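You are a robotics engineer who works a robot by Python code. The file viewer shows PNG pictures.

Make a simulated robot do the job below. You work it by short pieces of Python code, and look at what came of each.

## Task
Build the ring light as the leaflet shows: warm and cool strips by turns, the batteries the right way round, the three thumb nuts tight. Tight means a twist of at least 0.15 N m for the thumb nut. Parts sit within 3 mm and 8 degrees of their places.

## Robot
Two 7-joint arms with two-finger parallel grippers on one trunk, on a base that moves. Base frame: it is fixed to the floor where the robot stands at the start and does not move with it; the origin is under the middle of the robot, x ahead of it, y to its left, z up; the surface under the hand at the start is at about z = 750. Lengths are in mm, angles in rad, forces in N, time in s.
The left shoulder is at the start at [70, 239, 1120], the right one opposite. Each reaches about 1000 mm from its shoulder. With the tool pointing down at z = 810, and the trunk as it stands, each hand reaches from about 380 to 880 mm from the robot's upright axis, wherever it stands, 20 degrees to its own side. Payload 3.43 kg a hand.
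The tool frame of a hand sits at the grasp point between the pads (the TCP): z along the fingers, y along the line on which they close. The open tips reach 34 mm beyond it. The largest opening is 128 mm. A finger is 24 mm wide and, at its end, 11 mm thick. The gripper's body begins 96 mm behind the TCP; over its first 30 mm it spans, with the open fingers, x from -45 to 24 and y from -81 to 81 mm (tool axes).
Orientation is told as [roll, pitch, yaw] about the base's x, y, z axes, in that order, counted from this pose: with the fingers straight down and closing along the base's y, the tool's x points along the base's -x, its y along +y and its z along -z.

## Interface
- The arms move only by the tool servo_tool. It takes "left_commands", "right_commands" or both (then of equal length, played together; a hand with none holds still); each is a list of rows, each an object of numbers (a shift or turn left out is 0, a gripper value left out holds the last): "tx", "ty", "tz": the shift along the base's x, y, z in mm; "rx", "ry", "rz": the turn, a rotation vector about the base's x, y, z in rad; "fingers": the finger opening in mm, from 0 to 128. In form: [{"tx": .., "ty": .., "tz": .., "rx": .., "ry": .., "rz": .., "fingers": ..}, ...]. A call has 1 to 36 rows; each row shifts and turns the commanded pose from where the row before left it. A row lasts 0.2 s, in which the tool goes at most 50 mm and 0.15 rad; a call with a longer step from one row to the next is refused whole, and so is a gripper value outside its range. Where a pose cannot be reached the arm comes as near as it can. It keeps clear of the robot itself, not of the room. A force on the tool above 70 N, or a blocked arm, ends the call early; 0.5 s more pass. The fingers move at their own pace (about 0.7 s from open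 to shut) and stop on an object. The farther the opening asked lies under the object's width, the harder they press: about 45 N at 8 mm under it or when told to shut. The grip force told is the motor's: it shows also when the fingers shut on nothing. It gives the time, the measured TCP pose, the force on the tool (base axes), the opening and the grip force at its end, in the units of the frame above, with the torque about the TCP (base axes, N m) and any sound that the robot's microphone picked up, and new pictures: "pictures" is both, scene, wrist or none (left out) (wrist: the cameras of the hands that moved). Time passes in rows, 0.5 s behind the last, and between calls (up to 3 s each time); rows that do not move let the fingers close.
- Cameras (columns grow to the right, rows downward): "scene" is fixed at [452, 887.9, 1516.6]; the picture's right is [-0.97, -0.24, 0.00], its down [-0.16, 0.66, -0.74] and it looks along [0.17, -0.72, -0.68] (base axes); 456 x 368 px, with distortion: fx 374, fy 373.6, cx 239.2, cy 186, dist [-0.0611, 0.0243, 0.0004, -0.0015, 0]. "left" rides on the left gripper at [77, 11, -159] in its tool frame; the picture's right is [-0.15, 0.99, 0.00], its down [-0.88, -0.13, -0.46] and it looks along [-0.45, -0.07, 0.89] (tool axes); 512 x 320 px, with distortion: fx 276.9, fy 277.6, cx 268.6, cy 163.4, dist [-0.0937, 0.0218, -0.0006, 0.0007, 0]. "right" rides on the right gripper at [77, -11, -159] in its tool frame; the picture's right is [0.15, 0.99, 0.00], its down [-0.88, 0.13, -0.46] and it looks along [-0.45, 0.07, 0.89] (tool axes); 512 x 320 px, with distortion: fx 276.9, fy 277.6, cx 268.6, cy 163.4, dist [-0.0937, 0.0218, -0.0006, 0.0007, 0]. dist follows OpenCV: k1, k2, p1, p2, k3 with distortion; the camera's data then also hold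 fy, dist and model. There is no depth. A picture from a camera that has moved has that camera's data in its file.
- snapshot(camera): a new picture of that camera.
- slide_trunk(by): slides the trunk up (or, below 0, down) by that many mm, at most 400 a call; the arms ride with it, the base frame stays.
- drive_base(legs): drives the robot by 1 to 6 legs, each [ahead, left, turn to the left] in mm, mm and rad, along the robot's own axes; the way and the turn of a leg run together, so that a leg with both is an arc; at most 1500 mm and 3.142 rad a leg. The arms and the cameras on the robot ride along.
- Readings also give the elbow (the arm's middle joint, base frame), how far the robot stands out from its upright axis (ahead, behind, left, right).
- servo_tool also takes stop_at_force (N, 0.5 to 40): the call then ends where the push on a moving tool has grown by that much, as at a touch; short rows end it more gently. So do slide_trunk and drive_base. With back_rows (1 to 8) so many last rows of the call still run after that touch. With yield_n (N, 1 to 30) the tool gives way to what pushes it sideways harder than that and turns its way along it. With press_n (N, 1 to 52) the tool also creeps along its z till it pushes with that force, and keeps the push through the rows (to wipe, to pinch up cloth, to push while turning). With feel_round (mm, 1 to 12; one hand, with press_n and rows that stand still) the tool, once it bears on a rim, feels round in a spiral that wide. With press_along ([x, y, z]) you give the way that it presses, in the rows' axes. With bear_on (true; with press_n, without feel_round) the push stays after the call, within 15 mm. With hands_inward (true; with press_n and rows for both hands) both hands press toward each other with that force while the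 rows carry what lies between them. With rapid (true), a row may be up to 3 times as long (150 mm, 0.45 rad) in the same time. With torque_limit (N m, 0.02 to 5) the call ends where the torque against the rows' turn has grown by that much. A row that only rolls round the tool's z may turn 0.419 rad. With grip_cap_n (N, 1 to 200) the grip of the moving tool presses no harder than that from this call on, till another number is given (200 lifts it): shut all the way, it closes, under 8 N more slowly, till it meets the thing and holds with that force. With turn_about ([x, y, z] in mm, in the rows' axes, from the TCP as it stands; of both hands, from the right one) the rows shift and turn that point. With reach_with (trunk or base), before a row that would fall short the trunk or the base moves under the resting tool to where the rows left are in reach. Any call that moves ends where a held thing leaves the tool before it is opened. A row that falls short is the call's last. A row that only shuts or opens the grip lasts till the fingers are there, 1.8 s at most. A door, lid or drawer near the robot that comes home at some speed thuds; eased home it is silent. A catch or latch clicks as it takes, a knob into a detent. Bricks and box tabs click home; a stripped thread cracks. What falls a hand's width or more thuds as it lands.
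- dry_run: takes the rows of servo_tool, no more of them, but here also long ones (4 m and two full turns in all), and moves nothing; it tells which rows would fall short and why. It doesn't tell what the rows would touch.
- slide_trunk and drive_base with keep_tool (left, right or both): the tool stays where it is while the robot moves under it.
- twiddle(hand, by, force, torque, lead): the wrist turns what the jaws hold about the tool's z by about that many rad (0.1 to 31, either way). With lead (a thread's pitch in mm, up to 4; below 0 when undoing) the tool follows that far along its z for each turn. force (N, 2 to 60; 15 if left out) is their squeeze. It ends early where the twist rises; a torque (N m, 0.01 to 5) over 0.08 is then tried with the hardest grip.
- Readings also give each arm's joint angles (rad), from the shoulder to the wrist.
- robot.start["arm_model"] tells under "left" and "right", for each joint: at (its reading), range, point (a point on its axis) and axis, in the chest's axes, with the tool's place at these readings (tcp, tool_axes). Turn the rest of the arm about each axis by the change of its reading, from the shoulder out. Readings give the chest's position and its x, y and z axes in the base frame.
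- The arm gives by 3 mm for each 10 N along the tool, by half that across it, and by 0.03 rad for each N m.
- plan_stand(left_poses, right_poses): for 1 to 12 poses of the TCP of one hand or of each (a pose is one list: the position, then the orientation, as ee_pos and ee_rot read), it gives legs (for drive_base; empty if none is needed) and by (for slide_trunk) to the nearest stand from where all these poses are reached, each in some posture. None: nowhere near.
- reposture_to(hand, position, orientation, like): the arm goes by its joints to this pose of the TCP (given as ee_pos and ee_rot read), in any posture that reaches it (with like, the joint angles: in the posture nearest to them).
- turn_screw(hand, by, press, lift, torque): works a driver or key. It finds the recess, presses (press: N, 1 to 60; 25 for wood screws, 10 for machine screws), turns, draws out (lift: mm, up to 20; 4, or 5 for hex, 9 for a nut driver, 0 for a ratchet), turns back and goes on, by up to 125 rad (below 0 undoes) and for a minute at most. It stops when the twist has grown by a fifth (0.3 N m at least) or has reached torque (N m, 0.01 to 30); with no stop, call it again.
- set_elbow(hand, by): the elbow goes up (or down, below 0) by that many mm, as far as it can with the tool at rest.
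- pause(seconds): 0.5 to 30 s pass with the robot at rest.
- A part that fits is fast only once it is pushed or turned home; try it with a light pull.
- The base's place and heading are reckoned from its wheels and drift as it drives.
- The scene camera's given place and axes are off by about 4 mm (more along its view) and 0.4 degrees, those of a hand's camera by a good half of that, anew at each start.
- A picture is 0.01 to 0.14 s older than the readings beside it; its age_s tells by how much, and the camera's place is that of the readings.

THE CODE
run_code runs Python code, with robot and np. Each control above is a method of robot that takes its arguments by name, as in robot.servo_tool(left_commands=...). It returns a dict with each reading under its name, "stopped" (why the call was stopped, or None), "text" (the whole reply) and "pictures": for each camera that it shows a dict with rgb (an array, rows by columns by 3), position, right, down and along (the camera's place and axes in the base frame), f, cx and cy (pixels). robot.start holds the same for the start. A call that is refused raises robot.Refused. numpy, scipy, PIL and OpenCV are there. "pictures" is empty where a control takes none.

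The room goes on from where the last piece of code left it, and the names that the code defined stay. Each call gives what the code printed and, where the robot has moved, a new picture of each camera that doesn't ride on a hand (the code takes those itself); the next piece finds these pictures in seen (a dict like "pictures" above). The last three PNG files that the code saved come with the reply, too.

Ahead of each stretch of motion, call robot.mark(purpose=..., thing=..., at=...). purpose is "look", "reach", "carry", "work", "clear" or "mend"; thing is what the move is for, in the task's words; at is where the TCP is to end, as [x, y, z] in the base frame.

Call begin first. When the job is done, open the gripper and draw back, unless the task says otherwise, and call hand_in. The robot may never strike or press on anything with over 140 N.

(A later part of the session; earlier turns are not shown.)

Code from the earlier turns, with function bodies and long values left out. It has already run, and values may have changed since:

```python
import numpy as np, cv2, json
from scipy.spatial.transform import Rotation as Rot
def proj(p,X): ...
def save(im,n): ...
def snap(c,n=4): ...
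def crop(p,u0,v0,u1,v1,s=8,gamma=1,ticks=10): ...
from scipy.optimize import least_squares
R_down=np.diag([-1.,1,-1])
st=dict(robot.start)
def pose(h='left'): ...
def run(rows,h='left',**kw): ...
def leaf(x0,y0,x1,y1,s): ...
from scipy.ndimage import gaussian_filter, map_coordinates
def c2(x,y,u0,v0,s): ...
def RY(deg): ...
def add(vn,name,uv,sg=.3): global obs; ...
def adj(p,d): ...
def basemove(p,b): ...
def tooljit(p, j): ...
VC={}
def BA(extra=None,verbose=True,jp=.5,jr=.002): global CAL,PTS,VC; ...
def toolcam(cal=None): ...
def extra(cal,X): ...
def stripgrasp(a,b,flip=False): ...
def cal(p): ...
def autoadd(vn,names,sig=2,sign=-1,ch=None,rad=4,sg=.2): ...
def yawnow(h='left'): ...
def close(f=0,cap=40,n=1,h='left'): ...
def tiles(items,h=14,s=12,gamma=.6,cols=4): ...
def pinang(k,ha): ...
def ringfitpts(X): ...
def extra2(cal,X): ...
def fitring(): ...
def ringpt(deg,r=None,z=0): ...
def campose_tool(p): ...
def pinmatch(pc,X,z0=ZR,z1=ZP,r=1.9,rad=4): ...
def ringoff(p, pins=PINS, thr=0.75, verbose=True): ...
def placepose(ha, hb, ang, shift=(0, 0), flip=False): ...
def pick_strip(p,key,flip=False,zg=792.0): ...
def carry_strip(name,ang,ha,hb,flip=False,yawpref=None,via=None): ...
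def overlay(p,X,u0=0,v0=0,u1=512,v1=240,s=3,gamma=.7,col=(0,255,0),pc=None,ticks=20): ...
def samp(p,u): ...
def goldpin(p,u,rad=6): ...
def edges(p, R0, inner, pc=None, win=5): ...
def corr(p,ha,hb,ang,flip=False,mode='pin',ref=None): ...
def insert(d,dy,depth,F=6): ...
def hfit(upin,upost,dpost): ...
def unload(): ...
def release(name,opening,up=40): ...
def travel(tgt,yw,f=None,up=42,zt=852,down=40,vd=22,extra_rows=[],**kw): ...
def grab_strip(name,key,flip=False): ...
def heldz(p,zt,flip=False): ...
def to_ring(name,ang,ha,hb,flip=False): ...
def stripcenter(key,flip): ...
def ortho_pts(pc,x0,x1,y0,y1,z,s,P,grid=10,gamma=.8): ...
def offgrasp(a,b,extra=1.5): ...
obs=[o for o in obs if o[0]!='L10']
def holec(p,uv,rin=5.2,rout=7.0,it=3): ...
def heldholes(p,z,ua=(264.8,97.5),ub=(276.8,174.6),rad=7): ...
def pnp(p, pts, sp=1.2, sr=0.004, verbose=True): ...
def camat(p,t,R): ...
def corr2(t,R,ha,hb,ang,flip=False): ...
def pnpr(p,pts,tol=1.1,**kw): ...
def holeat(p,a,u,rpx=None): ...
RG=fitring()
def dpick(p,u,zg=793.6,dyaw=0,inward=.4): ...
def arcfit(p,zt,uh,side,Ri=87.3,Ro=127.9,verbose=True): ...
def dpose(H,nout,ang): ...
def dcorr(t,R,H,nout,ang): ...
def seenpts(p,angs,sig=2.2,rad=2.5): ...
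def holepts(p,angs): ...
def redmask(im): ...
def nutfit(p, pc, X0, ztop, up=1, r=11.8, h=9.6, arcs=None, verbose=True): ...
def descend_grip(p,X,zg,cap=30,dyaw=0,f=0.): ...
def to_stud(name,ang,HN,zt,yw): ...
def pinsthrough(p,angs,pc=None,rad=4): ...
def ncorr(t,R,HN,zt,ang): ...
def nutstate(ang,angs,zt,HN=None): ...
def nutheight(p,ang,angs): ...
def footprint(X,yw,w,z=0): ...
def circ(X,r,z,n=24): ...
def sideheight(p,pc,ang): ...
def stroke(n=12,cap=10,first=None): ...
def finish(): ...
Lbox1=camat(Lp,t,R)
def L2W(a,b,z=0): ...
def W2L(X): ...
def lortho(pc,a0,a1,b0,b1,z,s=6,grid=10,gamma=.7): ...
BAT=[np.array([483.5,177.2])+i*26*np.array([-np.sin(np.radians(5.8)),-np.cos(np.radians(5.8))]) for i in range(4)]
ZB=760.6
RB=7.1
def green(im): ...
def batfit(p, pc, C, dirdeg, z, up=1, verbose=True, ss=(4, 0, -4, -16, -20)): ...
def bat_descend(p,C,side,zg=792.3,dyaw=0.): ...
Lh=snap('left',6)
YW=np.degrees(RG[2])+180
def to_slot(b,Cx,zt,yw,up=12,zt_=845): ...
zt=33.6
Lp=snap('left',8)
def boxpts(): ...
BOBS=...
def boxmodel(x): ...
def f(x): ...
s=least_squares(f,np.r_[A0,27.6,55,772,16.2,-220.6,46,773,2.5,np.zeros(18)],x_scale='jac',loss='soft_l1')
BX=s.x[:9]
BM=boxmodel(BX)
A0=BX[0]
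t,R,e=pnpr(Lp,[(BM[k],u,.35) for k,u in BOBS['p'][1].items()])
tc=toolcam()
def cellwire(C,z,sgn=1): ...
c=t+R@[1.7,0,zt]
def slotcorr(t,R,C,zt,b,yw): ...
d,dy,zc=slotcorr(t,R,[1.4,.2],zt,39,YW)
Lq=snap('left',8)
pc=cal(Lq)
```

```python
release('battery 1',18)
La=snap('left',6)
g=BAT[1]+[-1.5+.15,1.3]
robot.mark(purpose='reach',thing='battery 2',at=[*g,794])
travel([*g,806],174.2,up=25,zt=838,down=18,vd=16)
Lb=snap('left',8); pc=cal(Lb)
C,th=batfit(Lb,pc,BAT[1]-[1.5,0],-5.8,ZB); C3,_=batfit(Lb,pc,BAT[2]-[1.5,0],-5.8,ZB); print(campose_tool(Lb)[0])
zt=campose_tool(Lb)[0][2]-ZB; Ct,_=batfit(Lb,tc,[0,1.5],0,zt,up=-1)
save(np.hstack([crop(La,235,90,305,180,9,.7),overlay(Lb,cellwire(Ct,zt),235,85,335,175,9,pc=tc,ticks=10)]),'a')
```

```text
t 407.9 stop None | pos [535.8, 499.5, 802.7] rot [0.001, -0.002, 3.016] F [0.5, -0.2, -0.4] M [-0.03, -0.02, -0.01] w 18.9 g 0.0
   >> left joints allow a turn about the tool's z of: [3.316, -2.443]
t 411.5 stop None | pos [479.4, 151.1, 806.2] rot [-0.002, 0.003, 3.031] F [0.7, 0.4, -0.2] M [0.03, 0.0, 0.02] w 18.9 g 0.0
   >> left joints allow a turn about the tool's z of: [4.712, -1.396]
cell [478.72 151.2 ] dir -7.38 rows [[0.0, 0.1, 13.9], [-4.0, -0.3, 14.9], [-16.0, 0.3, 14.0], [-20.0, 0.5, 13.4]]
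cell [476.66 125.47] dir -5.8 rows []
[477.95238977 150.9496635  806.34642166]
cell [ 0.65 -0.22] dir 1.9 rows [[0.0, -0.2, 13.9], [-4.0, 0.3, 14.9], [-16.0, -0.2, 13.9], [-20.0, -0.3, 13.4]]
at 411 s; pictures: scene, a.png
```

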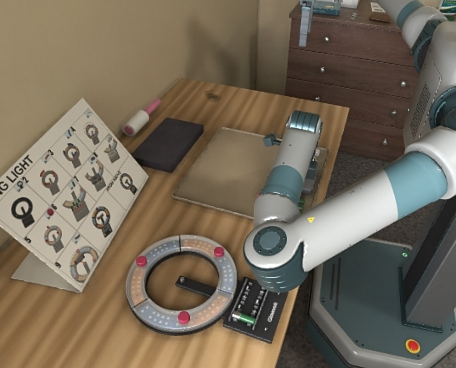

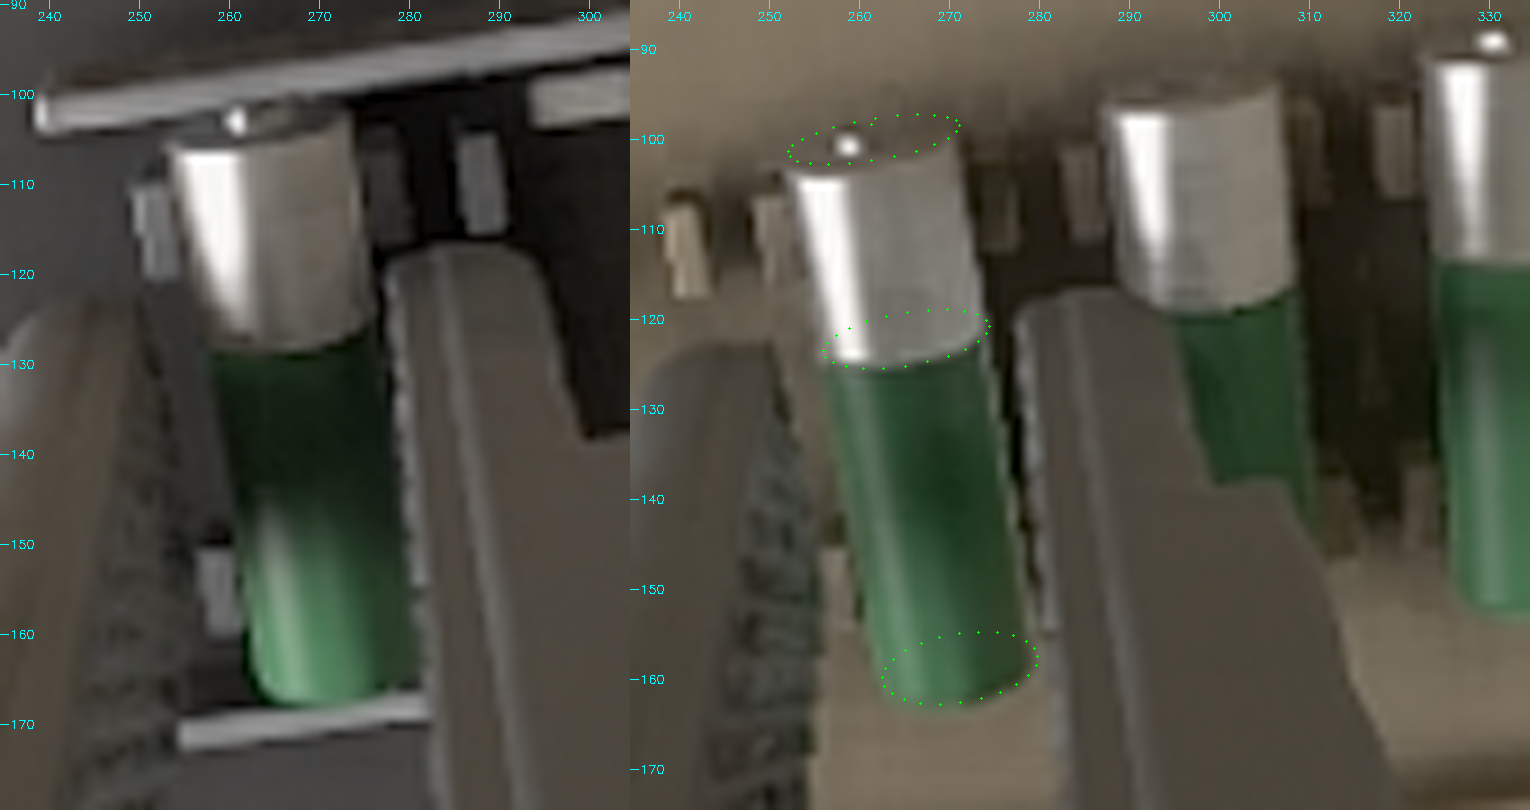

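```python
def bat_down(p,Ct,want,zg=792.6):
    tp,TR=campose_tool(p); d=(TR@[Ct[0]-want[0],Ct[1]-want[1],0])[:2]; dz=zg-(tp[2]+pose()[0][2])/2; print('pick',d.round(2),round(dz,1))
    r=run([dict(tx=d[0],ty=d[1],tz=-2.)]+[dict(tz=(dz+2)/4)]*4,stop_at_force=10)
    p=snap('left',6); zt=(campose_tool(p)[0][2]+pose()[0][2])/2-ZB; print('axis in tool z',zt.round(1)); return p,zt
Lg,zt=bat_down(Lb,Ct,(0.3,2.0))
Ct,_=batfit(Lg,tc,[0,2],0,zt,up=-1)
save(overlay(Lg,cellwire(Ct,zt),235,85,335,175,9,pc=tc,ticks=10),'a')
```

```text
pick [0.59 2.16] -13.7
t 412.8 stop None | pos [480.2, 154.3, 794.9] rot [-0.002, 0.005, 3.031] F [-1.6, 2.2, 7.0] M [0.0, -0.03, -0.01] w 18.4 g 0.1
   >> left joints allow a turn about the tool's z of: [4.712, -1.571]
axis in tool z 34.5
cell [0.05 2.  ] dir 0.0 rows []
at 413 s; pictures: scene, a.png
```

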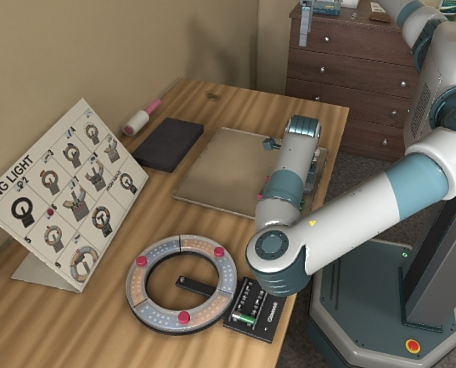

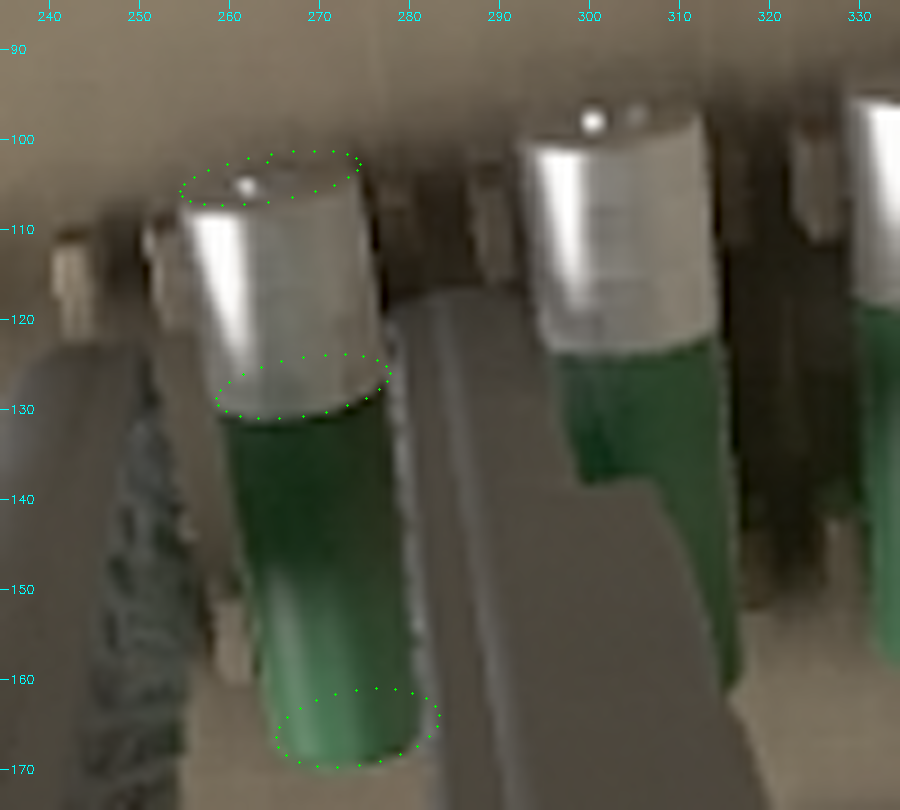

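```python
import inspect
print(BM)
print(BAT)
print(pose())
```

```text
{'WfL': array([565.25866362, 508.91870542, 772.66479814]), 'WfR': array([551.65307858, 399.83160858, 772.66479814]), 'WnL': array([511.21830515, 515.65873897, 772.66479814]), 'WnR': array([497.61272011, 406.57164213, 772.66479814]), 'P1': array([552.66368592, 494.39973548, 762.        ]), 'M1': array([522.70631719, 498.13608505, 762.        ]), 'P2': array([516.64339084, 472.69082384, 762.        ]), 'M2': array([552.29091923, 468.24478492, 762.        ]), 'P3': array([546.22799288, 442.79952371, 762.        ]), 'M3': array([516.27062415, 446.53587328, 762.        ]), 'P4': array([510.20769781, 421.09061207, 762.        ]), 'M4': array([545.8552262 , 416.64457314, 762.        ]), 'SL': array([484.06904768, 509.97045764, 770.66351061]), 'SR': array([472.69234882, 418.75416322, 770.66351061])}
[array([483.5, 177.2]), array([480.87253627, 151.33310157]), array([478.24507255, 125.46620314]), array([475.61760882,  99.59930471])]
(array([480.2, 154.3, 794.9]), array([[ 0.99387844, -0.11035719,  0.00519016],
       [-0.11036597, -0.99388998,  0.00143595],
       [ 0.00499998, -0.00199997, -0.9999855 ]]))
at 413 s; pictures: none, as the robot has not moved
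```

```python
p=snap('left',6); save(crop(p,0,0,512,320,2,.7,ticks=40),'a')
s=snap('scene',6); save(crop(s,0,0,456,368,2,.8,ticks=40),'b')
print({k:v for k,v in st.items() if k.startswith('left')})
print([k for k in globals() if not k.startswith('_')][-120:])
```

```text
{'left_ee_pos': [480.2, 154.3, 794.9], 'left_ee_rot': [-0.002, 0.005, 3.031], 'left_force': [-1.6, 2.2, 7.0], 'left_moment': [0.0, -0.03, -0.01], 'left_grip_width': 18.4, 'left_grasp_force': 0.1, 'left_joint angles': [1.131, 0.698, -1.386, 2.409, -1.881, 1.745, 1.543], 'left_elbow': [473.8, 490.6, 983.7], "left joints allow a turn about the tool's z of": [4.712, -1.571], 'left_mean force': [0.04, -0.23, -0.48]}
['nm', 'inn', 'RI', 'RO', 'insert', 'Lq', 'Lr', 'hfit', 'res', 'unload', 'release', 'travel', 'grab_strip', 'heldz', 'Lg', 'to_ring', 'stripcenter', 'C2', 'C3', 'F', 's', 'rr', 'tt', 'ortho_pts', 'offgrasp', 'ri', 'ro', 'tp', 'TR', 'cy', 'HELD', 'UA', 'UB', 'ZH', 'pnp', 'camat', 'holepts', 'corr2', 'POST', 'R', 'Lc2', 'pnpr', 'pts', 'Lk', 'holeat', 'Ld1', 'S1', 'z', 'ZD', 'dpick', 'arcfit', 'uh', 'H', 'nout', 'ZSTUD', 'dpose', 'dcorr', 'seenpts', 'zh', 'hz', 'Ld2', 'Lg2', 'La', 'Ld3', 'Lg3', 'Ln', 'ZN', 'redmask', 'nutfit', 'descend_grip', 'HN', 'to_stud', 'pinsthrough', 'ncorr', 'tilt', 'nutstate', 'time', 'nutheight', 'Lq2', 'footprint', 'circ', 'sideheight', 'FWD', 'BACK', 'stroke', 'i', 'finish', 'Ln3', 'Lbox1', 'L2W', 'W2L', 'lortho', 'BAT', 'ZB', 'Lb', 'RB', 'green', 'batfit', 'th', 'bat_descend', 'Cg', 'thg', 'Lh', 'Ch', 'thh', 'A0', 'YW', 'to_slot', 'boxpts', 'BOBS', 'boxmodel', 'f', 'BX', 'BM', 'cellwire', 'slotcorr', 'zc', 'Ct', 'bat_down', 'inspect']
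at 413 s; pictures: a.png, b.png
```

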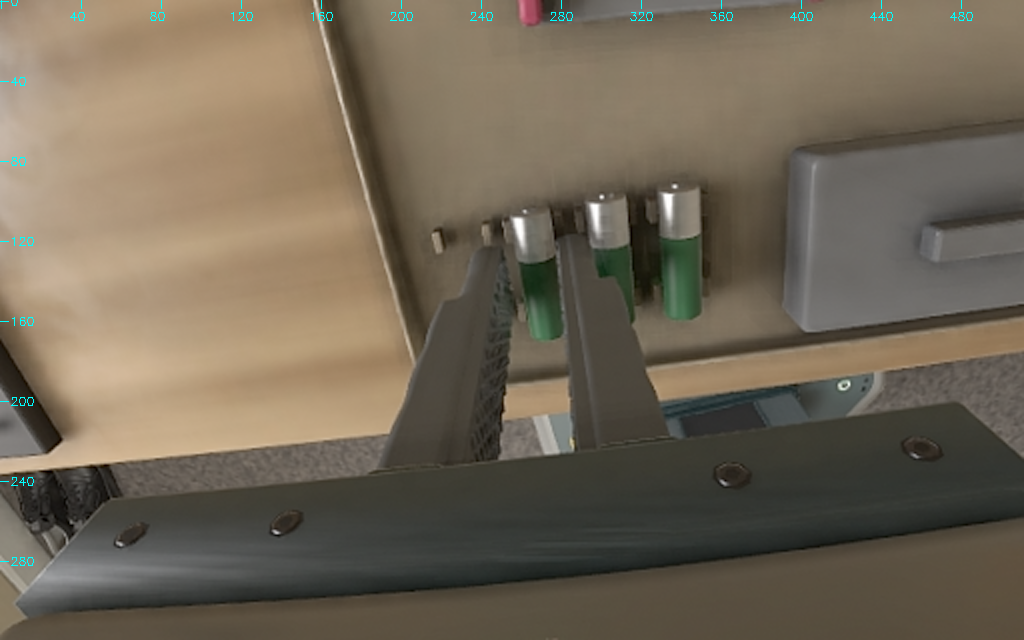

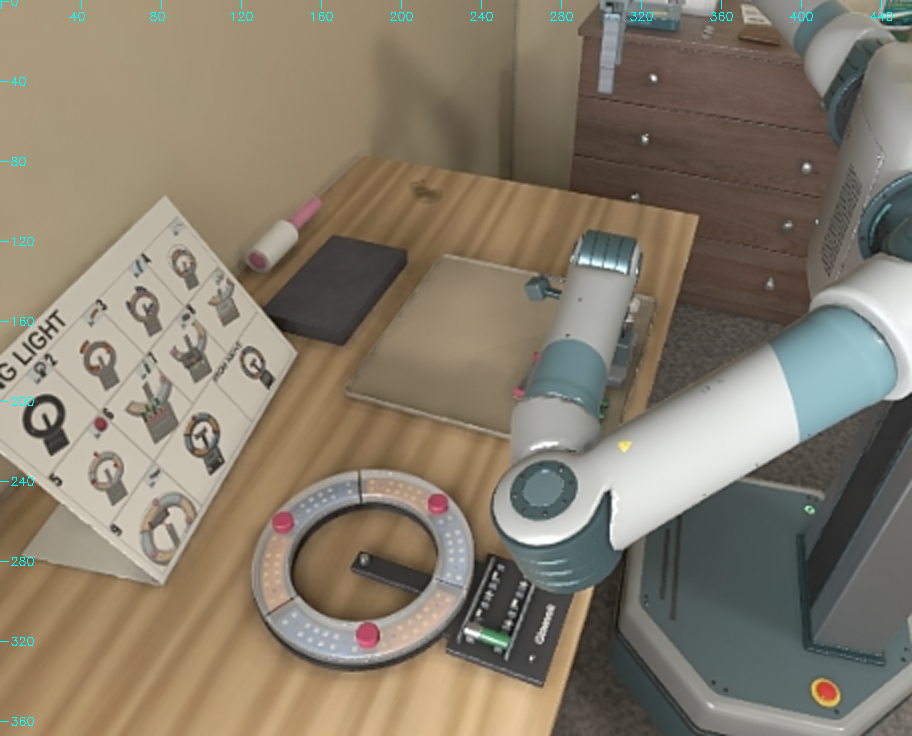

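```python
r=run([dict(fingers=0.,ty=-1.)],grip_cap_n=15)
p=snap('left',6); tc=toolcam()
Ch,thh=batfit(p,tc,[0,0],180,34,up=-1)
save(overlay(p,cellwire(Ch,34,-1),200,70,360,190,6,pc=tc),'a')
```

```text
t 413.6 stop None | pos [480.4, 153.1, 795.7] rot [0.0, 0.005, 3.033] F [-0.1, 0.5, 7.6] M [0.02, -0.03, 0.0] w 13.6 g 12.8
   >> left joints allow a turn about the tool's z of: [4.712, -1.571]
code87:18: RuntimeWarning: invalid value encountered in divide
  m=green(samp(p,proj(pc,np.c_[C+o*n+(6.4+tt)[:,None]*e,np.full(len(tt),z+up*RB)])[None])[0]); lo,hi=m[-15:].mean(),m[:15].mean(); v.append(tt[0]+.1*np.clip((m-lo)/(hi-lo),0,1).sum())
cell [nan nan] dir 180.0 rows []
at 414 s; pictures: scene, a.png
```

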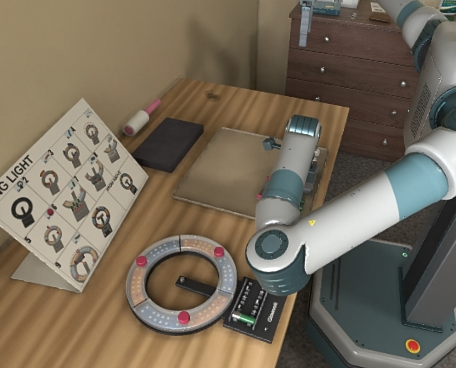

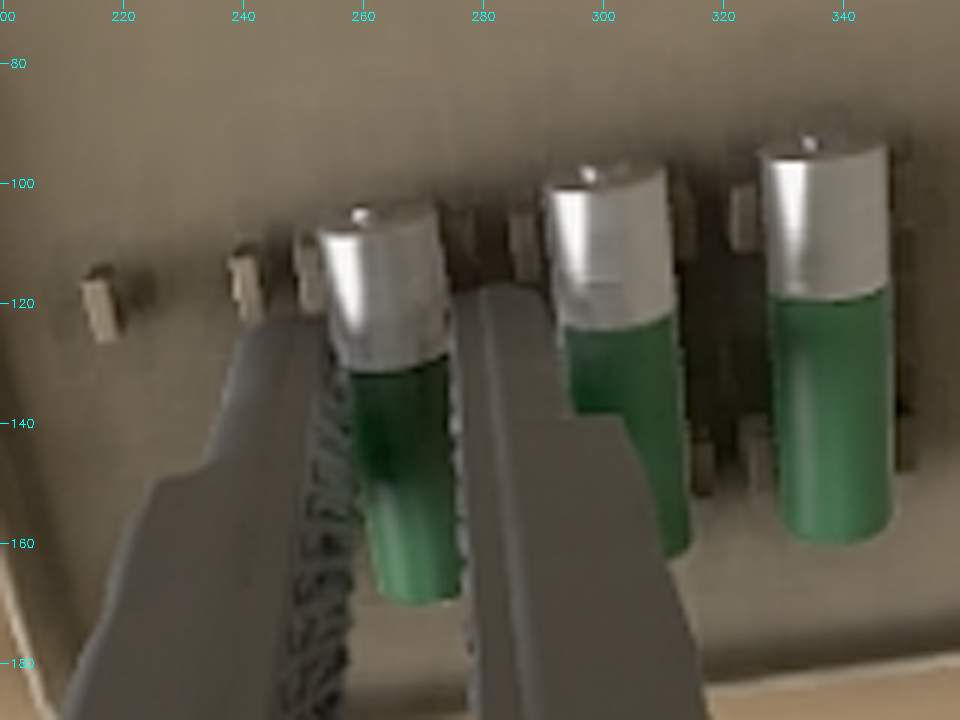

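```python
yw=YW-180
robot.mark(purpose='carry',thing='battery 2',at=list(L2W(A0,13,802.5)))
r=run([dict(tz=5.),dict(tz=9.),dict(tz=13.)])
p=snap('left',6)
Ch,thh=batfit(p,tc,[0,0],0,33.8,up=-1)
save(overlay(p,cellwire(Ch,33.8,1),200,70,360,190,6,pc=tc),'a')
```

```text
t 414.7 stop None | pos [479.0, 153.1, 820.5] rot [0.0, 0.001, 3.033] F [-0.7, -1.1, -0.3] M [0.05, 0.02, -0.03] w 13.5 g 12.0
   >> left joints allow a turn about the tool's z of: [4.538, -1.396]
cell [0.36 0.  ] dir 0.0 rows []
at 415 s; pictures: scene, a.png
```

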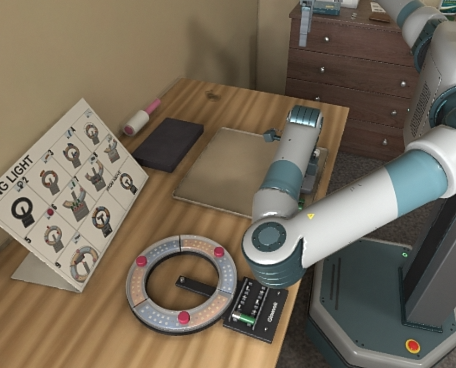

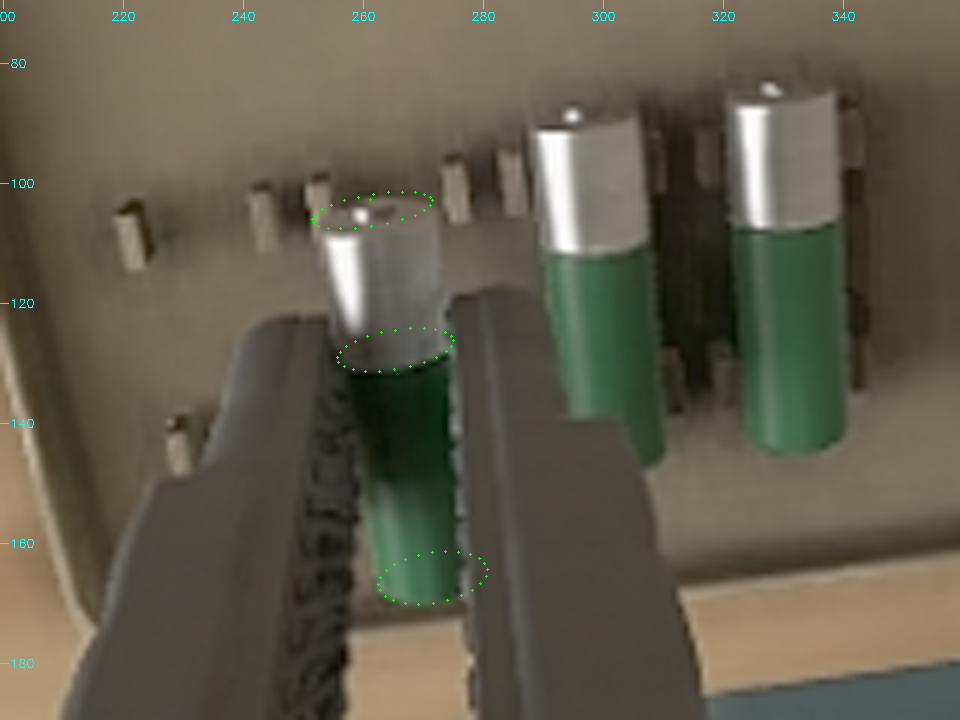

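```python
r=to_slot(13,0.2,33.8,yw)
p=snap('left',8); pc=cal(p)
Ch,thh=batfit(p,tc,[0,0],0,33.8,up=-1)
save(overlay(p,list(BM.values()),140,40,400,240,4),'a')
print({k:proj(pc,v).round(1).tolist() for k,v in BM.items()})
```

```text
t 421.2 stop None | pos [533.8, 470.7, 815.3] rot [0.004, -0.001, -0.122] F [0.1, 0.0, -1.1] M [0.03, 0.01, -0.01] w 13.5 g 11.8
   >> left joints allow a turn about the tool's z of: [0.349, -5.585]
cell [-0.  0.] dir 0.0 rows []
{'WfL': [325.0, 155.0], 'WfR': [191.6, 173.0], 'WnL': [320.5, 86.8], 'WnR': [172.2, 109.4], 'P1': [302.4, 140.3], 'M1': [298.7, 104.4], 'P2': [264.8, 105.6], 'M2': [271.4, 147.8], 'P3': [239.9, 149.0], 'M3': [232.5, 114.1], 'P4': [199.6, 115.5], 'M4': [210.3, 156.3], 'SL': [304.1, 49.9], 'SR': [174.6, 71.1]}
at 421 s; pictures: scene, a.png
```

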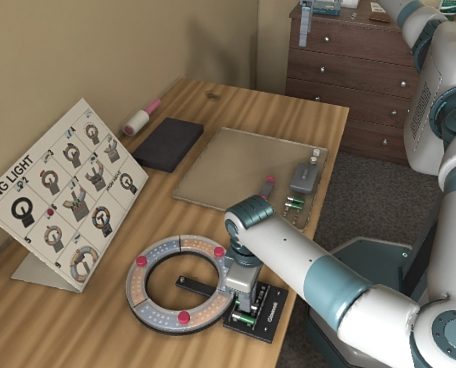

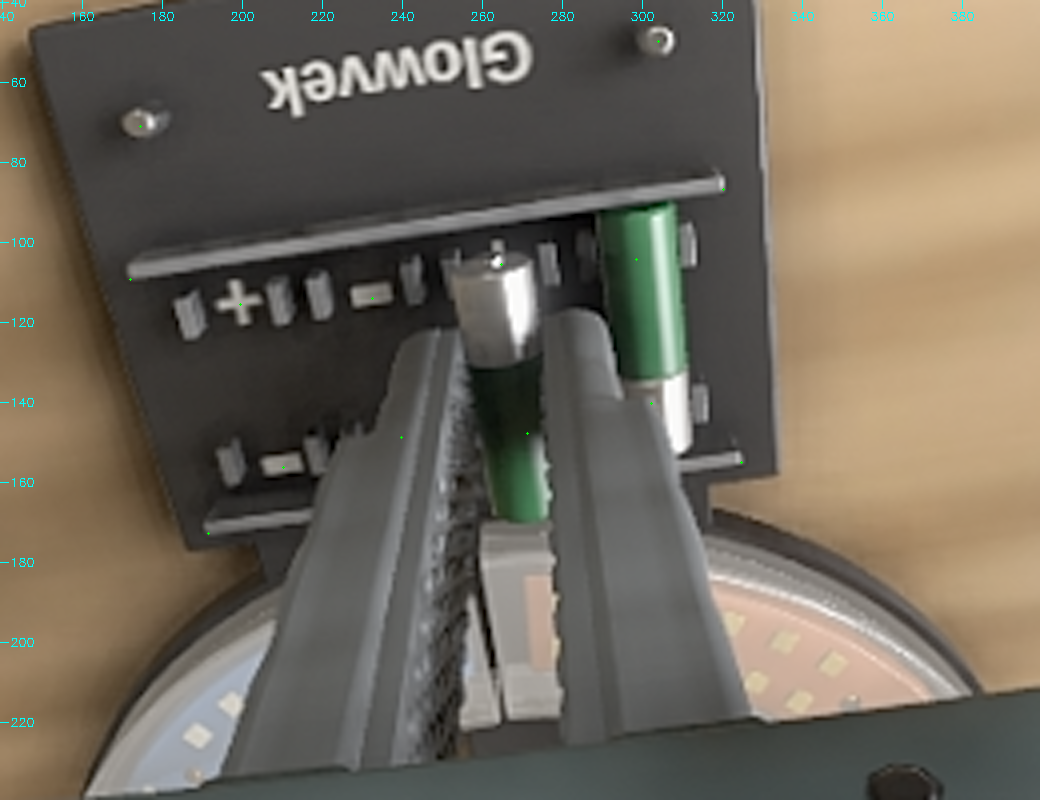

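```python
ks=['WfL','WfR','WnL','WnR','M3','P4','M4','SL']
save(tiles([(p,proj(pc,BM[k])) for k in ks],h=10,s=14),'a')
```

```text
at 421 s; pictures: a.png
```

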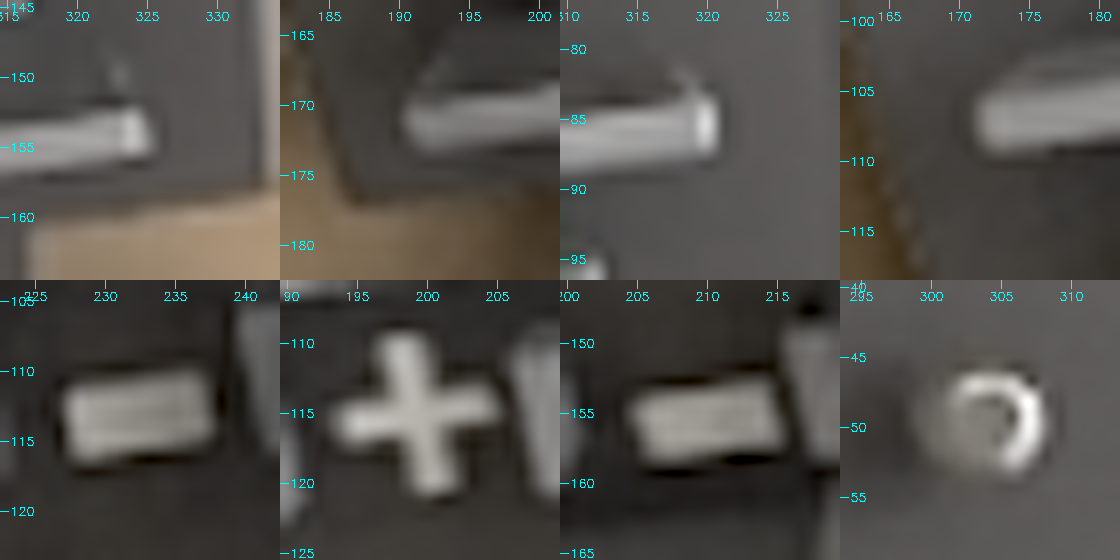

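```python
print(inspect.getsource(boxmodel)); print(BX); print(type(BOBS), len(BOBS)); print([ (type(o), len(o)) for o in BOBS]); print(BOBS[0][1])
obs=dict(WfL=(325.2,153.8),WfR=(190.5,171.3),WnL=(320.8,85.5),WnR=(171.3,107.3),M3=(232.4,113.2),P4=(199.1,115.0),M4=(209.9,155.6),SL=(304,49.8),SR=(174.4,69.8))
t,R,e=pnpr(p,[(BM[k],np.array(v),.4) for k,v in obs.items()],tol=2)
d,dy,zc=slotcorr(t,R,Ch,33.8,13,yw); print(d)
```

```text
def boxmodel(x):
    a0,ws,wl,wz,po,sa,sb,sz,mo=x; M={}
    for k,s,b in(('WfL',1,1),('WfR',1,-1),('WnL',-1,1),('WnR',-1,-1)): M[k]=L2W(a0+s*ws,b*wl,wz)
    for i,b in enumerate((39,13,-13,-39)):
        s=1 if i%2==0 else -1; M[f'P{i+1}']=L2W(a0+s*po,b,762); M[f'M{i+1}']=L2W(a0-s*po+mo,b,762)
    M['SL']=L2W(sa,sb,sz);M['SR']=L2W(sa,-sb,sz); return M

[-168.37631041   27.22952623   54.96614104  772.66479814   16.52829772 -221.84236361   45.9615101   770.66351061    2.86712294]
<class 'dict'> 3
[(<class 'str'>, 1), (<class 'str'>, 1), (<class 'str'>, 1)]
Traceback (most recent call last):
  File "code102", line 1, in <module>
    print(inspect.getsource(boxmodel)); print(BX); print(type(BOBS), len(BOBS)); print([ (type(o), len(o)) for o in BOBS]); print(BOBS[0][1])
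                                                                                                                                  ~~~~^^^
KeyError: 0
at 421 s; pictures: none, as the robot has not moved
```

```python
for k,v in BOBS.items(): print(k,type(v), v if not isinstance(v,tuple) else (type(v[0]),v[1]))
obs=dict(WfL=(325.2,153.8),WfR=(190.5,171.3),WnL=(320.8,85.5),WnR=(171.3,107.3),M3=(232.4,113.2),P4=(199.1,115.0),M4=(209.9,155.6),SL=(304,49.8),SR=(174.4,69.8))
t,R,e=pnpr(p,[(BM[k],np.array(v),.4) for k,v in obs.items()],tol=2)
d,dy,zc=slotcorr(t,R,Ch,33.8,13,yw); print(d)
```

```text
p <class 'tuple'> (<class 'dict'>, {'WfL': (237.0, 99.6), 'WfR': (386.9, 79.8), 'WnR': (384.1, 148.5), 'P3': (327.4, 97.0), 'P4': (360.9, 132.7), 'SL': (264.6, 189.3), 'SR': (371.3, 175.3), 'M2': (293.5, 98.4), 'M4': (360.7, 89.7), 'M3': (329.2, 134.0)})
b <class 'tuple'> (<class 'dict'>, {'P1': (138.4, 110.6), 'P2': (94.0, 114.3), 'P3': (118.0, 156), 'P4': (77.7, 158.8), 'WfL': (151.3, 103.2), 'WfR': (109, 197.3), 'WnL': (89.2, 66.9), 'WnR': (56, 169.6), 'SL': (57.2, 58.8), 'SR': (33, 147.6), 'M1': (105.9, 90.9), 'M3': (88.0, 138.6), 'M2': (130.3, 135)})
l <class 'tuple'> (<class 'dict'>, {'P4': (349.2, 65.9), 'P2': (383.3, 65.8), 'P3': (364.2, 88.0), 'P1': (396.7, 87.8), 'WnR': (341, 58.6), 'WnL': (415.8, 58.4), 'WfR': (338, 96.3), 'WfL': (409.3, 95.3), 'SR': (348.9, 39.6), 'SL': (412, 40)})
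pnp [ 0.81 -0.02 -0.06] [ 0.0006 -0.0001  0.0035] res [[-0.5, 0.5], [0.5, 0.7], [-0.4, 0.4], [0.5, 0.8], [-0.2, -0.2], [0.1, -0.6], [-0.1, -0.3], [0.2, -0.9], [-0.1, -0.2]]
cell off slot (a,b) [ 2.01 -0.98] axis z 781.4 yaw corr -0.38
[-1.87676932  1.22224975]
at 421 s; pictures: none, as the robot has not moved
```

```python
BOBS['q']=(p,obs)
def boxfit(BOBS,x0):
    ks=list(BOBS); TP=[campose_tool(BOBS[k][0]) for k in ks]
    def res(x,ret=False):
        M=boxmodel(x[:9]); out=[];o2={}
        for i,k in enumerate(ks):
            y=x[9+6*i:15+6*i]; t=TP[i][0]+y[:3]; R=Rot.from_rotvec(y[3:]).as_matrix()@TP[i][1]
            ob=BOBS[k][1]; e=proj(tc,(np.array([M[n] for n in ob])-t)@R)-np.array(list(ob.values()),float)
            o2[k]=(y.round(3),e.round(1).tolist()); out+= [e.ravel()/.35,y[:3]/1.0,y[3:]/.004]
        out.append([(x[0]-A0)/.05])
        return o2 if ret else np.concatenate(out)
    s=least_squares(res,np.r_[x0,np.zeros(6*len(ks))],x_scale=np.r_[np.ones(9),np.tile([1,1,1,.004,.004,.004],len(ks))])
    print(s.x[:9].round(2)); 
    for k,v in res(s.x,True).items(): print(k,v)
    return s.x[:9]
BX2=boxfit(BOBS,BX); BM2=boxmodel(BX2)
t,R,e=pnpr(p,[(BM2[k],np.array(v),.4) for k,v in obs.items()],tol=2)
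d,dy,zc=slotcorr(t,R,Ch,33.8,13,yw); print(d)
```

```text
[-168.37   27.16   54.97  772.28   16.45 -221.34   45.73  770.77    3.01]
p (array([ 2.218, -0.603,  2.481, -0.003,  0.   ,  0.007]), [[-0.6, -0.0], [0.2, -0.5], [0.1, -0.8], [-0.0, 0.7], [-0.1, 0.5], [0.3, -0.1], [-0.0, 0.6], [-0.1, -0.0], [0.3, -0.2], [-0.0, -0.2]])
b (array([-2.593,  1.1  ,  0.617, -0.005,  0.008, -0.002]), [[-0.5, -1.2], [-0.7, -0.4], [-0.3, -0.8], [-0.2, -0.4], [0.4, 0.6], [-0.0, 0.6], [0.6, 0.0], [0.1, 0.6], [0.3, 0.3], [0.2, 0.5], [0.0, -0.2], [-0.0, 0.2], [-0.0, 0.0]])
l (array([-1.305,  0.254, -0.199,  0.001,  0.006,  0.003]), [[0.2, -0.4], [0.5, -0.4], [-0.0, -0.4], [0.5, -0.3], [-0.1, 0.3], [-0.3, 0.4], [0.1, 0.2], [-0.4, 0.6], [-0.3, -0.0], [-0.1, -0.2]])
q (array([ 1.115, -0.128, -0.783,  0.   , -0.   ,  0.004]), [[-0.4, 0.3], [0.4, 0.4], [-0.2, 0.1], [0.4, 0.5], [-0.2, -0.1], [-0.1, -0.7], [-0.2, -0.2], [0.2, -0.5], [0.1, 0.2]])
pnp [ 1.12 -0.12 -0.8 ] [0.     0.     0.0035] res [[-0.3, 0.3], [0.4, 0.4], [-0.2, 0.1], [0.4, 0.5], [-0.2, -0.1], [-0.1, -0.7], [-0.2, -0.2], [0.1, -0.5], [0.1, 0.2]]
cell off slot (a,b) [ 2.34 -1.06] axis z 780.7 yaw corr -0.37
[-2.18991835  1.34637551]
at 421 s; pictures: none, as the robot has not moved
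```

```python
r=insert(np.array([-2.1,1.1]),-.35,781-769.1+4,5)
p=snap('left',8); pc=cal(p)
Ch2,thh=batfit(p,tc,[0,0],0,33.8,up=-1)
save(overlay(p,list(BM2.values()),140,40,400,240,4),'a')
```

```text
t 422.5 stop stopped in row 4 (left hand): the force on the tool changed by as much as was asked; the commanded pose now lies on the row's line, as far along as the tool got | pos [532.4, 470.7, 811.9] rot [0.004, 0.001, -0.13] F [0.3, 0.2, 0.3] M [-0.02, 0.0, 0.02] w 13.5 g 12.4
   >> left joints allow a turn about the tool's z of: [0.349, -5.585]
   >> stopped in row 4 (left hand): the force on the tool changed by as much as was asked; the commanded pose now lies on the row's line, as far along as the tool got
cell [0.68 0.  ] dir 0.0 rows []
at 423 s; pictures: scene, a.png
```

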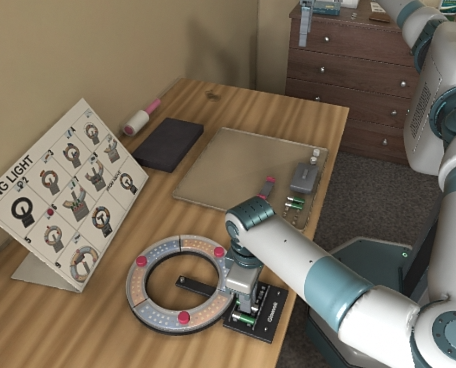

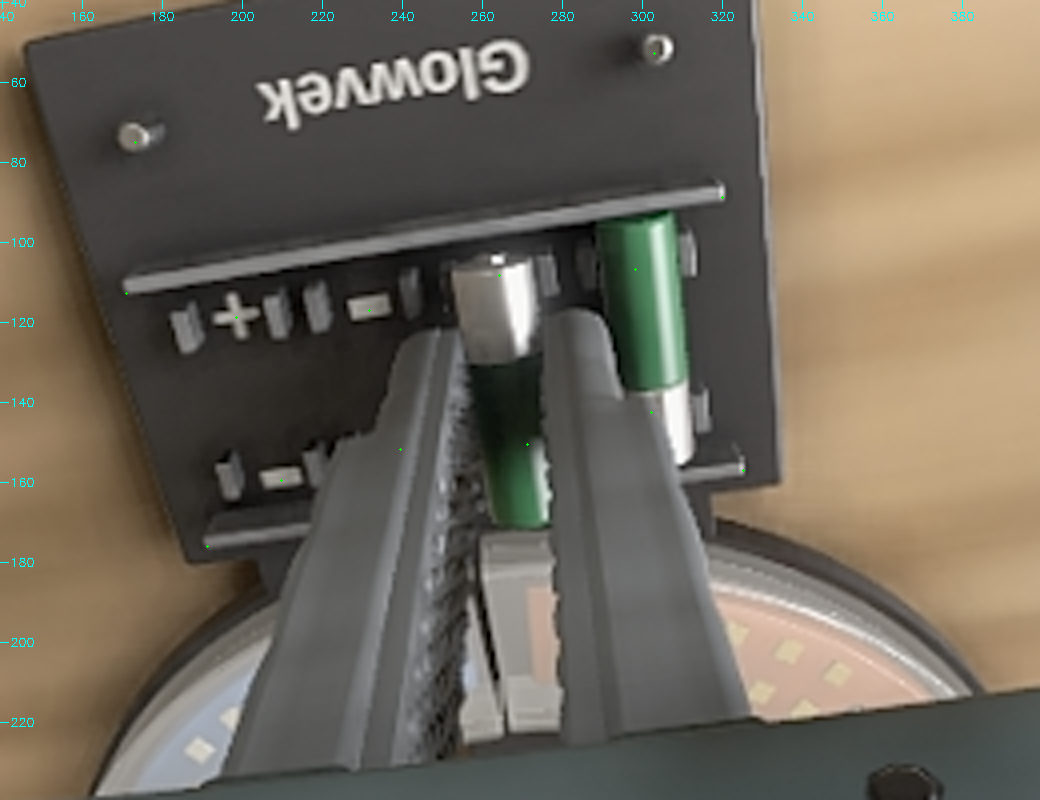

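```python
q=BOBS['q'][0]
save(np.hstack([crop(q,240,90,300,185,9,.6,ticks=5),crop(p,240,90,300,185,9,.6,ticks=5)]),'a')
ks=['WfL','WfR','WnL','WnR','M3','P4','M4','SL','SR']
def track(p0,uv0,p1,guess,h=7):
    a=np.asarray(p0['rgb'],np.float32).mean(2); b=np.asarray(p1['rgb'],np.float32).mean(2)
    gy,gx=np.mgrid[-h:h+1,-h:h+1]; w=np.exp(-(gx**2+gy**2)/(2*(h*.6)**2))
    A=map_coordinates(a,[uv0[1]+gy,uv0[0]+gx],order=3)
    def nrm(Z): Z=Z-(Z*w).sum()/w.sum(); return Z/np.sqrt((Z*Z*w).sum())
    A=nrm(A)
    def c(u): return ((nrm(map_coordinates(b,[u[1]+gy,u[0]+gx],order=3))-A)*np.sqrt(w)).ravel()
    best=min([np.array(guess)+[i,j] for i in range(-3,4) for j in range(-3,4)],key=lambda u:(c(u)**2).sum())
    s=least_squares(c,best,diff_step=1e-4); return s.x,2*s.cost
qc=cal(q)
obs2={}
for k in ks:
    u,c=track(q,obs[k],p,np.array(obs[k])+proj(pc,BM2[k])-proj(qc,BM2[k])); obs2[k]=u; print(k,u.round(1),round(c,3))
t,R,e=pnpr(p,[(BM2[k],np.array(v),.4) for k,v in obs2.items()],tol=2)
d,dy,zc=slotcorr(t,R,[0,0],33.8,13,yw); print(d)
```

```text
WfL [325.8 156.4] 0.131
WfR [190.5 174.8] 0.032
WnL [320.8  87.7] 0.019
WnR [170.3 111. ] 0.019
M3 [231.9 116.2] 0.015
P4 [198.4 118.4] 0.024
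M4 [209.7 158.9] 0.018
SL [303.5  51.8] 0.119
SR [173.2  73.4] 0.065
pnp [ 0.96 -0.28 -0.67] [-0.0003  0.0001  0.0032] res [[-0.3, 0.2], [0.3, 0.5], [-0.2, 0.1], [0.4, 0.5], [-0.1, -0.1], [-0.1, -0.8], [-0.2, -0.2], [0.1, -0.4], [0.0, 0.1]]
cell off slot (a,b) [ 0.96 -0.8 ] axis z 778.2 yaw corr 0.14
[-0.85579889  0.91763211]
at 423 s; pictures: a.png
```

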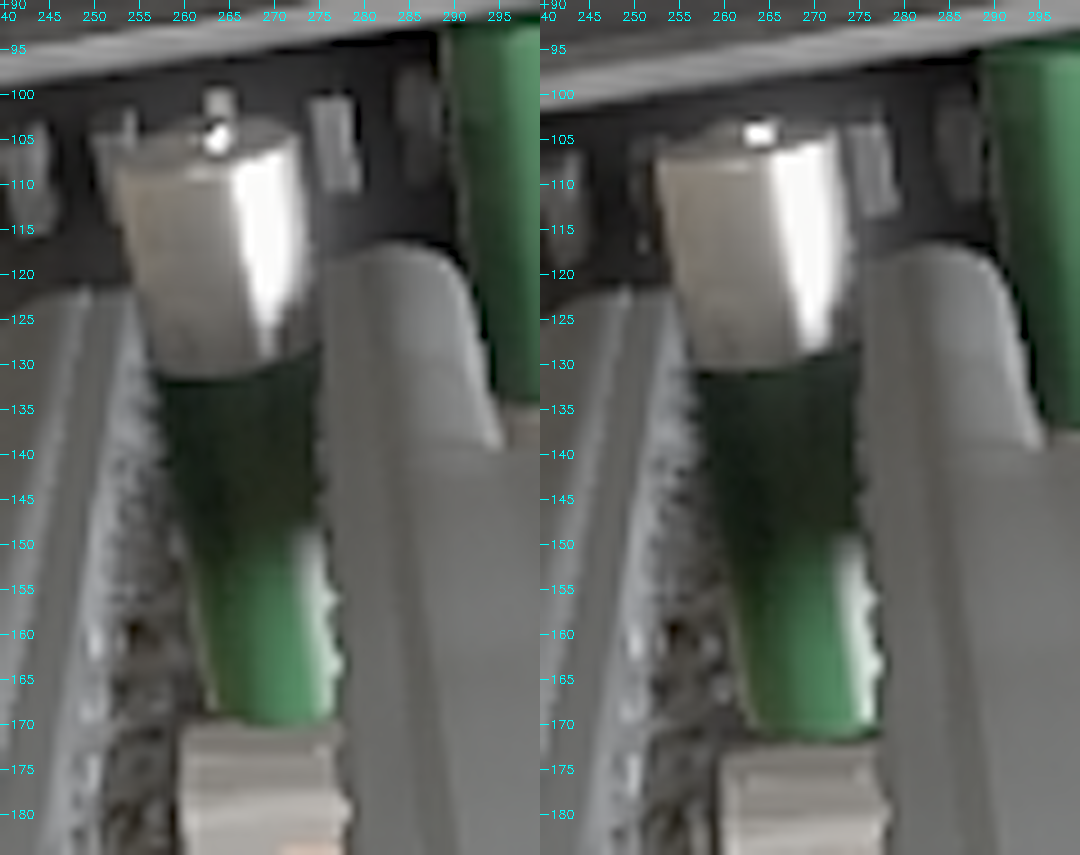

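```python
def cellpts(x,sg=1):
    cx,cz,ph=x; e=np.array([np.cos(ph),0,np.sin(ph)])*sg; up=np.array([np.sin(ph),0,-np.cos(ph)]); c=np.array([cx,0,cz])
    return np.array([c-24.9*e+7.1*up,c+6.4*e+7.1*up,c+23.7*e+7.1*up,c+24.9*e])
def vedge(p,u,v,h=3,ch=None):
    vs=np.arange(v-h,v+h,.05); im=np.asarray(p['rgb'],np.float32); g=im.mean(2) if ch is None else im@np.array(ch,np.float32)
    s=np.mean([map_coordinates(gaussian_filter(g,.6),[vs,np.full_like(vs,u+k)],order=3) for k in(-1,0,1)],0); d=np.abs(np.gradient(s)); return vs[d.argmax()]
for nm_,pp in(('q',q),('p',p)):
    print(nm_,[round(vedge(pp,u,v,ch=ch),2) for u,v,ch in((270,171,[-1,2,-1]),(265,130.5,None),(267.5,107,None))])
for x in ([0,33.8,0],[0,33.8,.05],[0,33.8,.1],[.5,33.8,.1],[0,32.8,0],[0,34.8,0]): print(x,proj(tc,cellpts(x))[:,1].round(2))
```

```text
q [np.float64(170.2), np.float64(131.3), np.float64(107.3)]
p [np.float64(171.35), np.float64(130.45), np.float64(106.3)]
[0, 33.8, 0] [170.46 131.6  107.76 103.33]
[0, 33.8, 0.05] [170.8  130.98 106.82 102.91]
[0, 33.8, 0.1] [171.05 130.37 105.97 102.59]
[0.5, 33.8, 0.1] [170.47 129.7  105.26 101.9 ]
[0, 32.8, 0] [171.1  132.1  108.17 103.7 ]
[0, 34.8, 0] [169.83 131.11 107.36 102.96]
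at 423 s; pictures: none, as the robot has not moved
```

```python
def boxpose(p,ref=None,ks=None):
    q,ob=ref or BOBS['q']; qc=cal(q); pc=cal(p); o={}
    for k in ks or ob:
        u,c=track(q,ob[k],p,np.array(ob[k])+proj(pc,BM2[k])-proj(qc,BM2[k]))
        if c<.3: o[k]=u
    return pnpr(p,[(BM2[k],np.array(v),.4) for k,v in o.items()],tol=1.5)
r=run([dict(tx=-1.1,ty=.7)])
p=snap('left',8); t,R,e=boxpose(p); d,dy,zc=slotcorr(t,R,[0.25,0],33.5,13,yw); print(d)
print([round(vedge(p,u,v,ch=ch),2) for u,v,ch in((270,171,[-1,2,-1]),(265,130.5,None),(267.5,107,None))])
```

```text
t 423.3 stop None | pos [530.5, 473.2, 814.2] rot [0.004, 0.001, -0.13] F [0.2, 0.3, 0.2] M [0.01, -0.04, 0.02] w 13.5 g 12.4
   >> left joints allow a turn about the tool's z of: [0.349, -5.585]
pnp [ 0.98 -0.55 -0.39] [-0.0002  0.      0.0037] res [[-0.3, 0.3], [0.3, 0.5], [-0.2, 0.1], [0.3, 0.5], [-0.1, -0.1], [-0.1, -0.8], [-0.1, -0.2], [0.1, -0.5], [-0.0, 0.2]]
cell off slot (a,b) [-0.33  0.76] axis z 779.9 yaw corr 0.13
[ 0.23213842 -0.7969431 ]
[np.float64(171.4), np.float64(130.45), np.float64(106.3)]
at 423 s; pictures: scene
```

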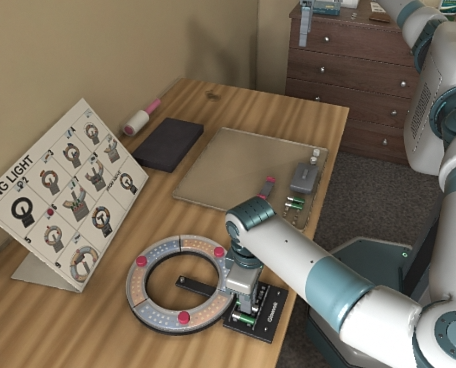

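```python
r=insert(np.array([0.,-.6]),0,779.9-769.1+3,5)
p=snap('left',8); t,R,e=boxpose(p); d,dy,zc=slotcorr(t,R,[0.25,0],33.5,13,yw); print(d)
print([round(vedge(p,u,v,ch=ch),2) for u,v,ch in((270,171,[-1,2,-1]),(265,130.5,None),(267.5,107,None))])
save(crop(p,220,70,340,190,8,.6),'a')
```

```text
t 425.1 stop stopped in row 7 (left hand): the force on the tool changed by as much as was asked; the commanded pose now lies on the row's line, as far along as the tool got | pos [531.2, 471.1, 807.8] rot [0.004, -0.001, -0.13] F [0.1, -0.3, 0.9] M [-0.04, -0.01, 0.04] w 13.5 g 12.2
   >> left joints allow a turn about the tool's z of: [0.349, -5.585]
   >> stopped in row 7 (left hand): the force on the tool changed by as much as was asked; the commanded pose now lies on the row's line, as far along as the tool got
pnp [-0.39 -0.83 -0.86] [-0.0008  0.0003  0.0047] res [[-0.3, 0.3], [0.4, 0.6], [-0.2, 0.0], [0.2, 0.4], [-0.0, -0.2], [-0.1, -0.8], [-0.2, -0.2], [0.0, -0.5], [0.1, 0.3]]
cell off slot (a,b) [-0.01 -0.59] axis z 773.2 yaw corr 0.15
[0.0799637  0.58659886]
[np.float64(172.35), np.float64(129.3), np.float64(104.8)]
at 425 s; pictures: scene, a.png
```

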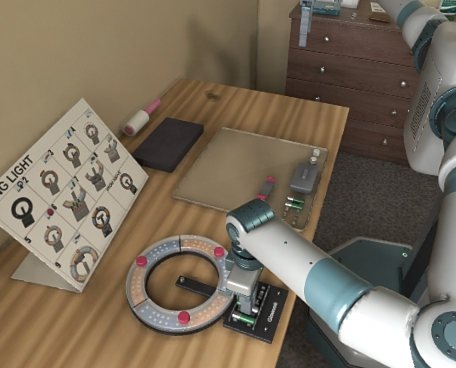

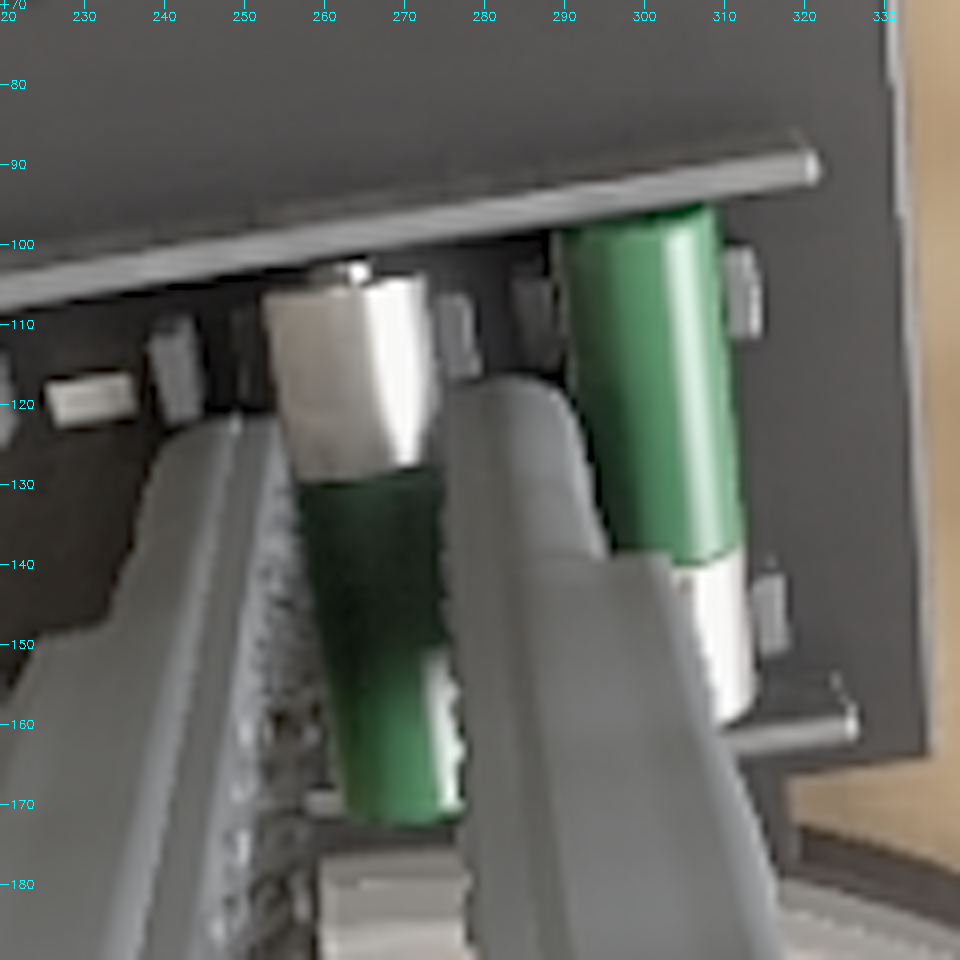

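```python
pA=p
r=run([dict(tx=-1.35,ty=.5)])
p=snap('left',8); t,R,e=boxpose(p); d,dy,zc=slotcorr(t,R,[0.25,0],33.5,13,yw); print(d)
print([round(vedge(p,u,v,ch=ch),2) for u,v,ch in((270,172,[-1,2,-1]),(265,129.5,None),(267.5,105,None))])
save(crop(p,220,70,340,190,8,.6),'a')
```

```text
t 426.1 stop None | pos [530.0, 472.2, 807.0] rot [0.004, -0.003, -0.13] F [2.9, -1.9, 1.4] M [-0.06, -0.09, 0.01] w 13.5 g 12.3
   >> left joints allow a turn about the tool's z of: [0.349, -5.585]
pnp [ 1.25 -1.02 -1.37] [ 0.0001 -0.0011  0.003 ] res [[-0.4, 0.4], [0.4, 0.6], [-0.3, 0.1], [0.3, 0.4], [0.0, -0.1], [-0.0, -0.8], [-0.1, -0.2], [0.0, -0.5], [0.1, 0.2]]
cell off slot (a,b) [-0.9  -0.31] axis z 773.2 yaw corr 0.13
[0.9286164  0.19562274]
[np.float64(172.35), np.float64(129.3), np.float64(104.75)]
at 426 s; pictures: scene, a.png
```

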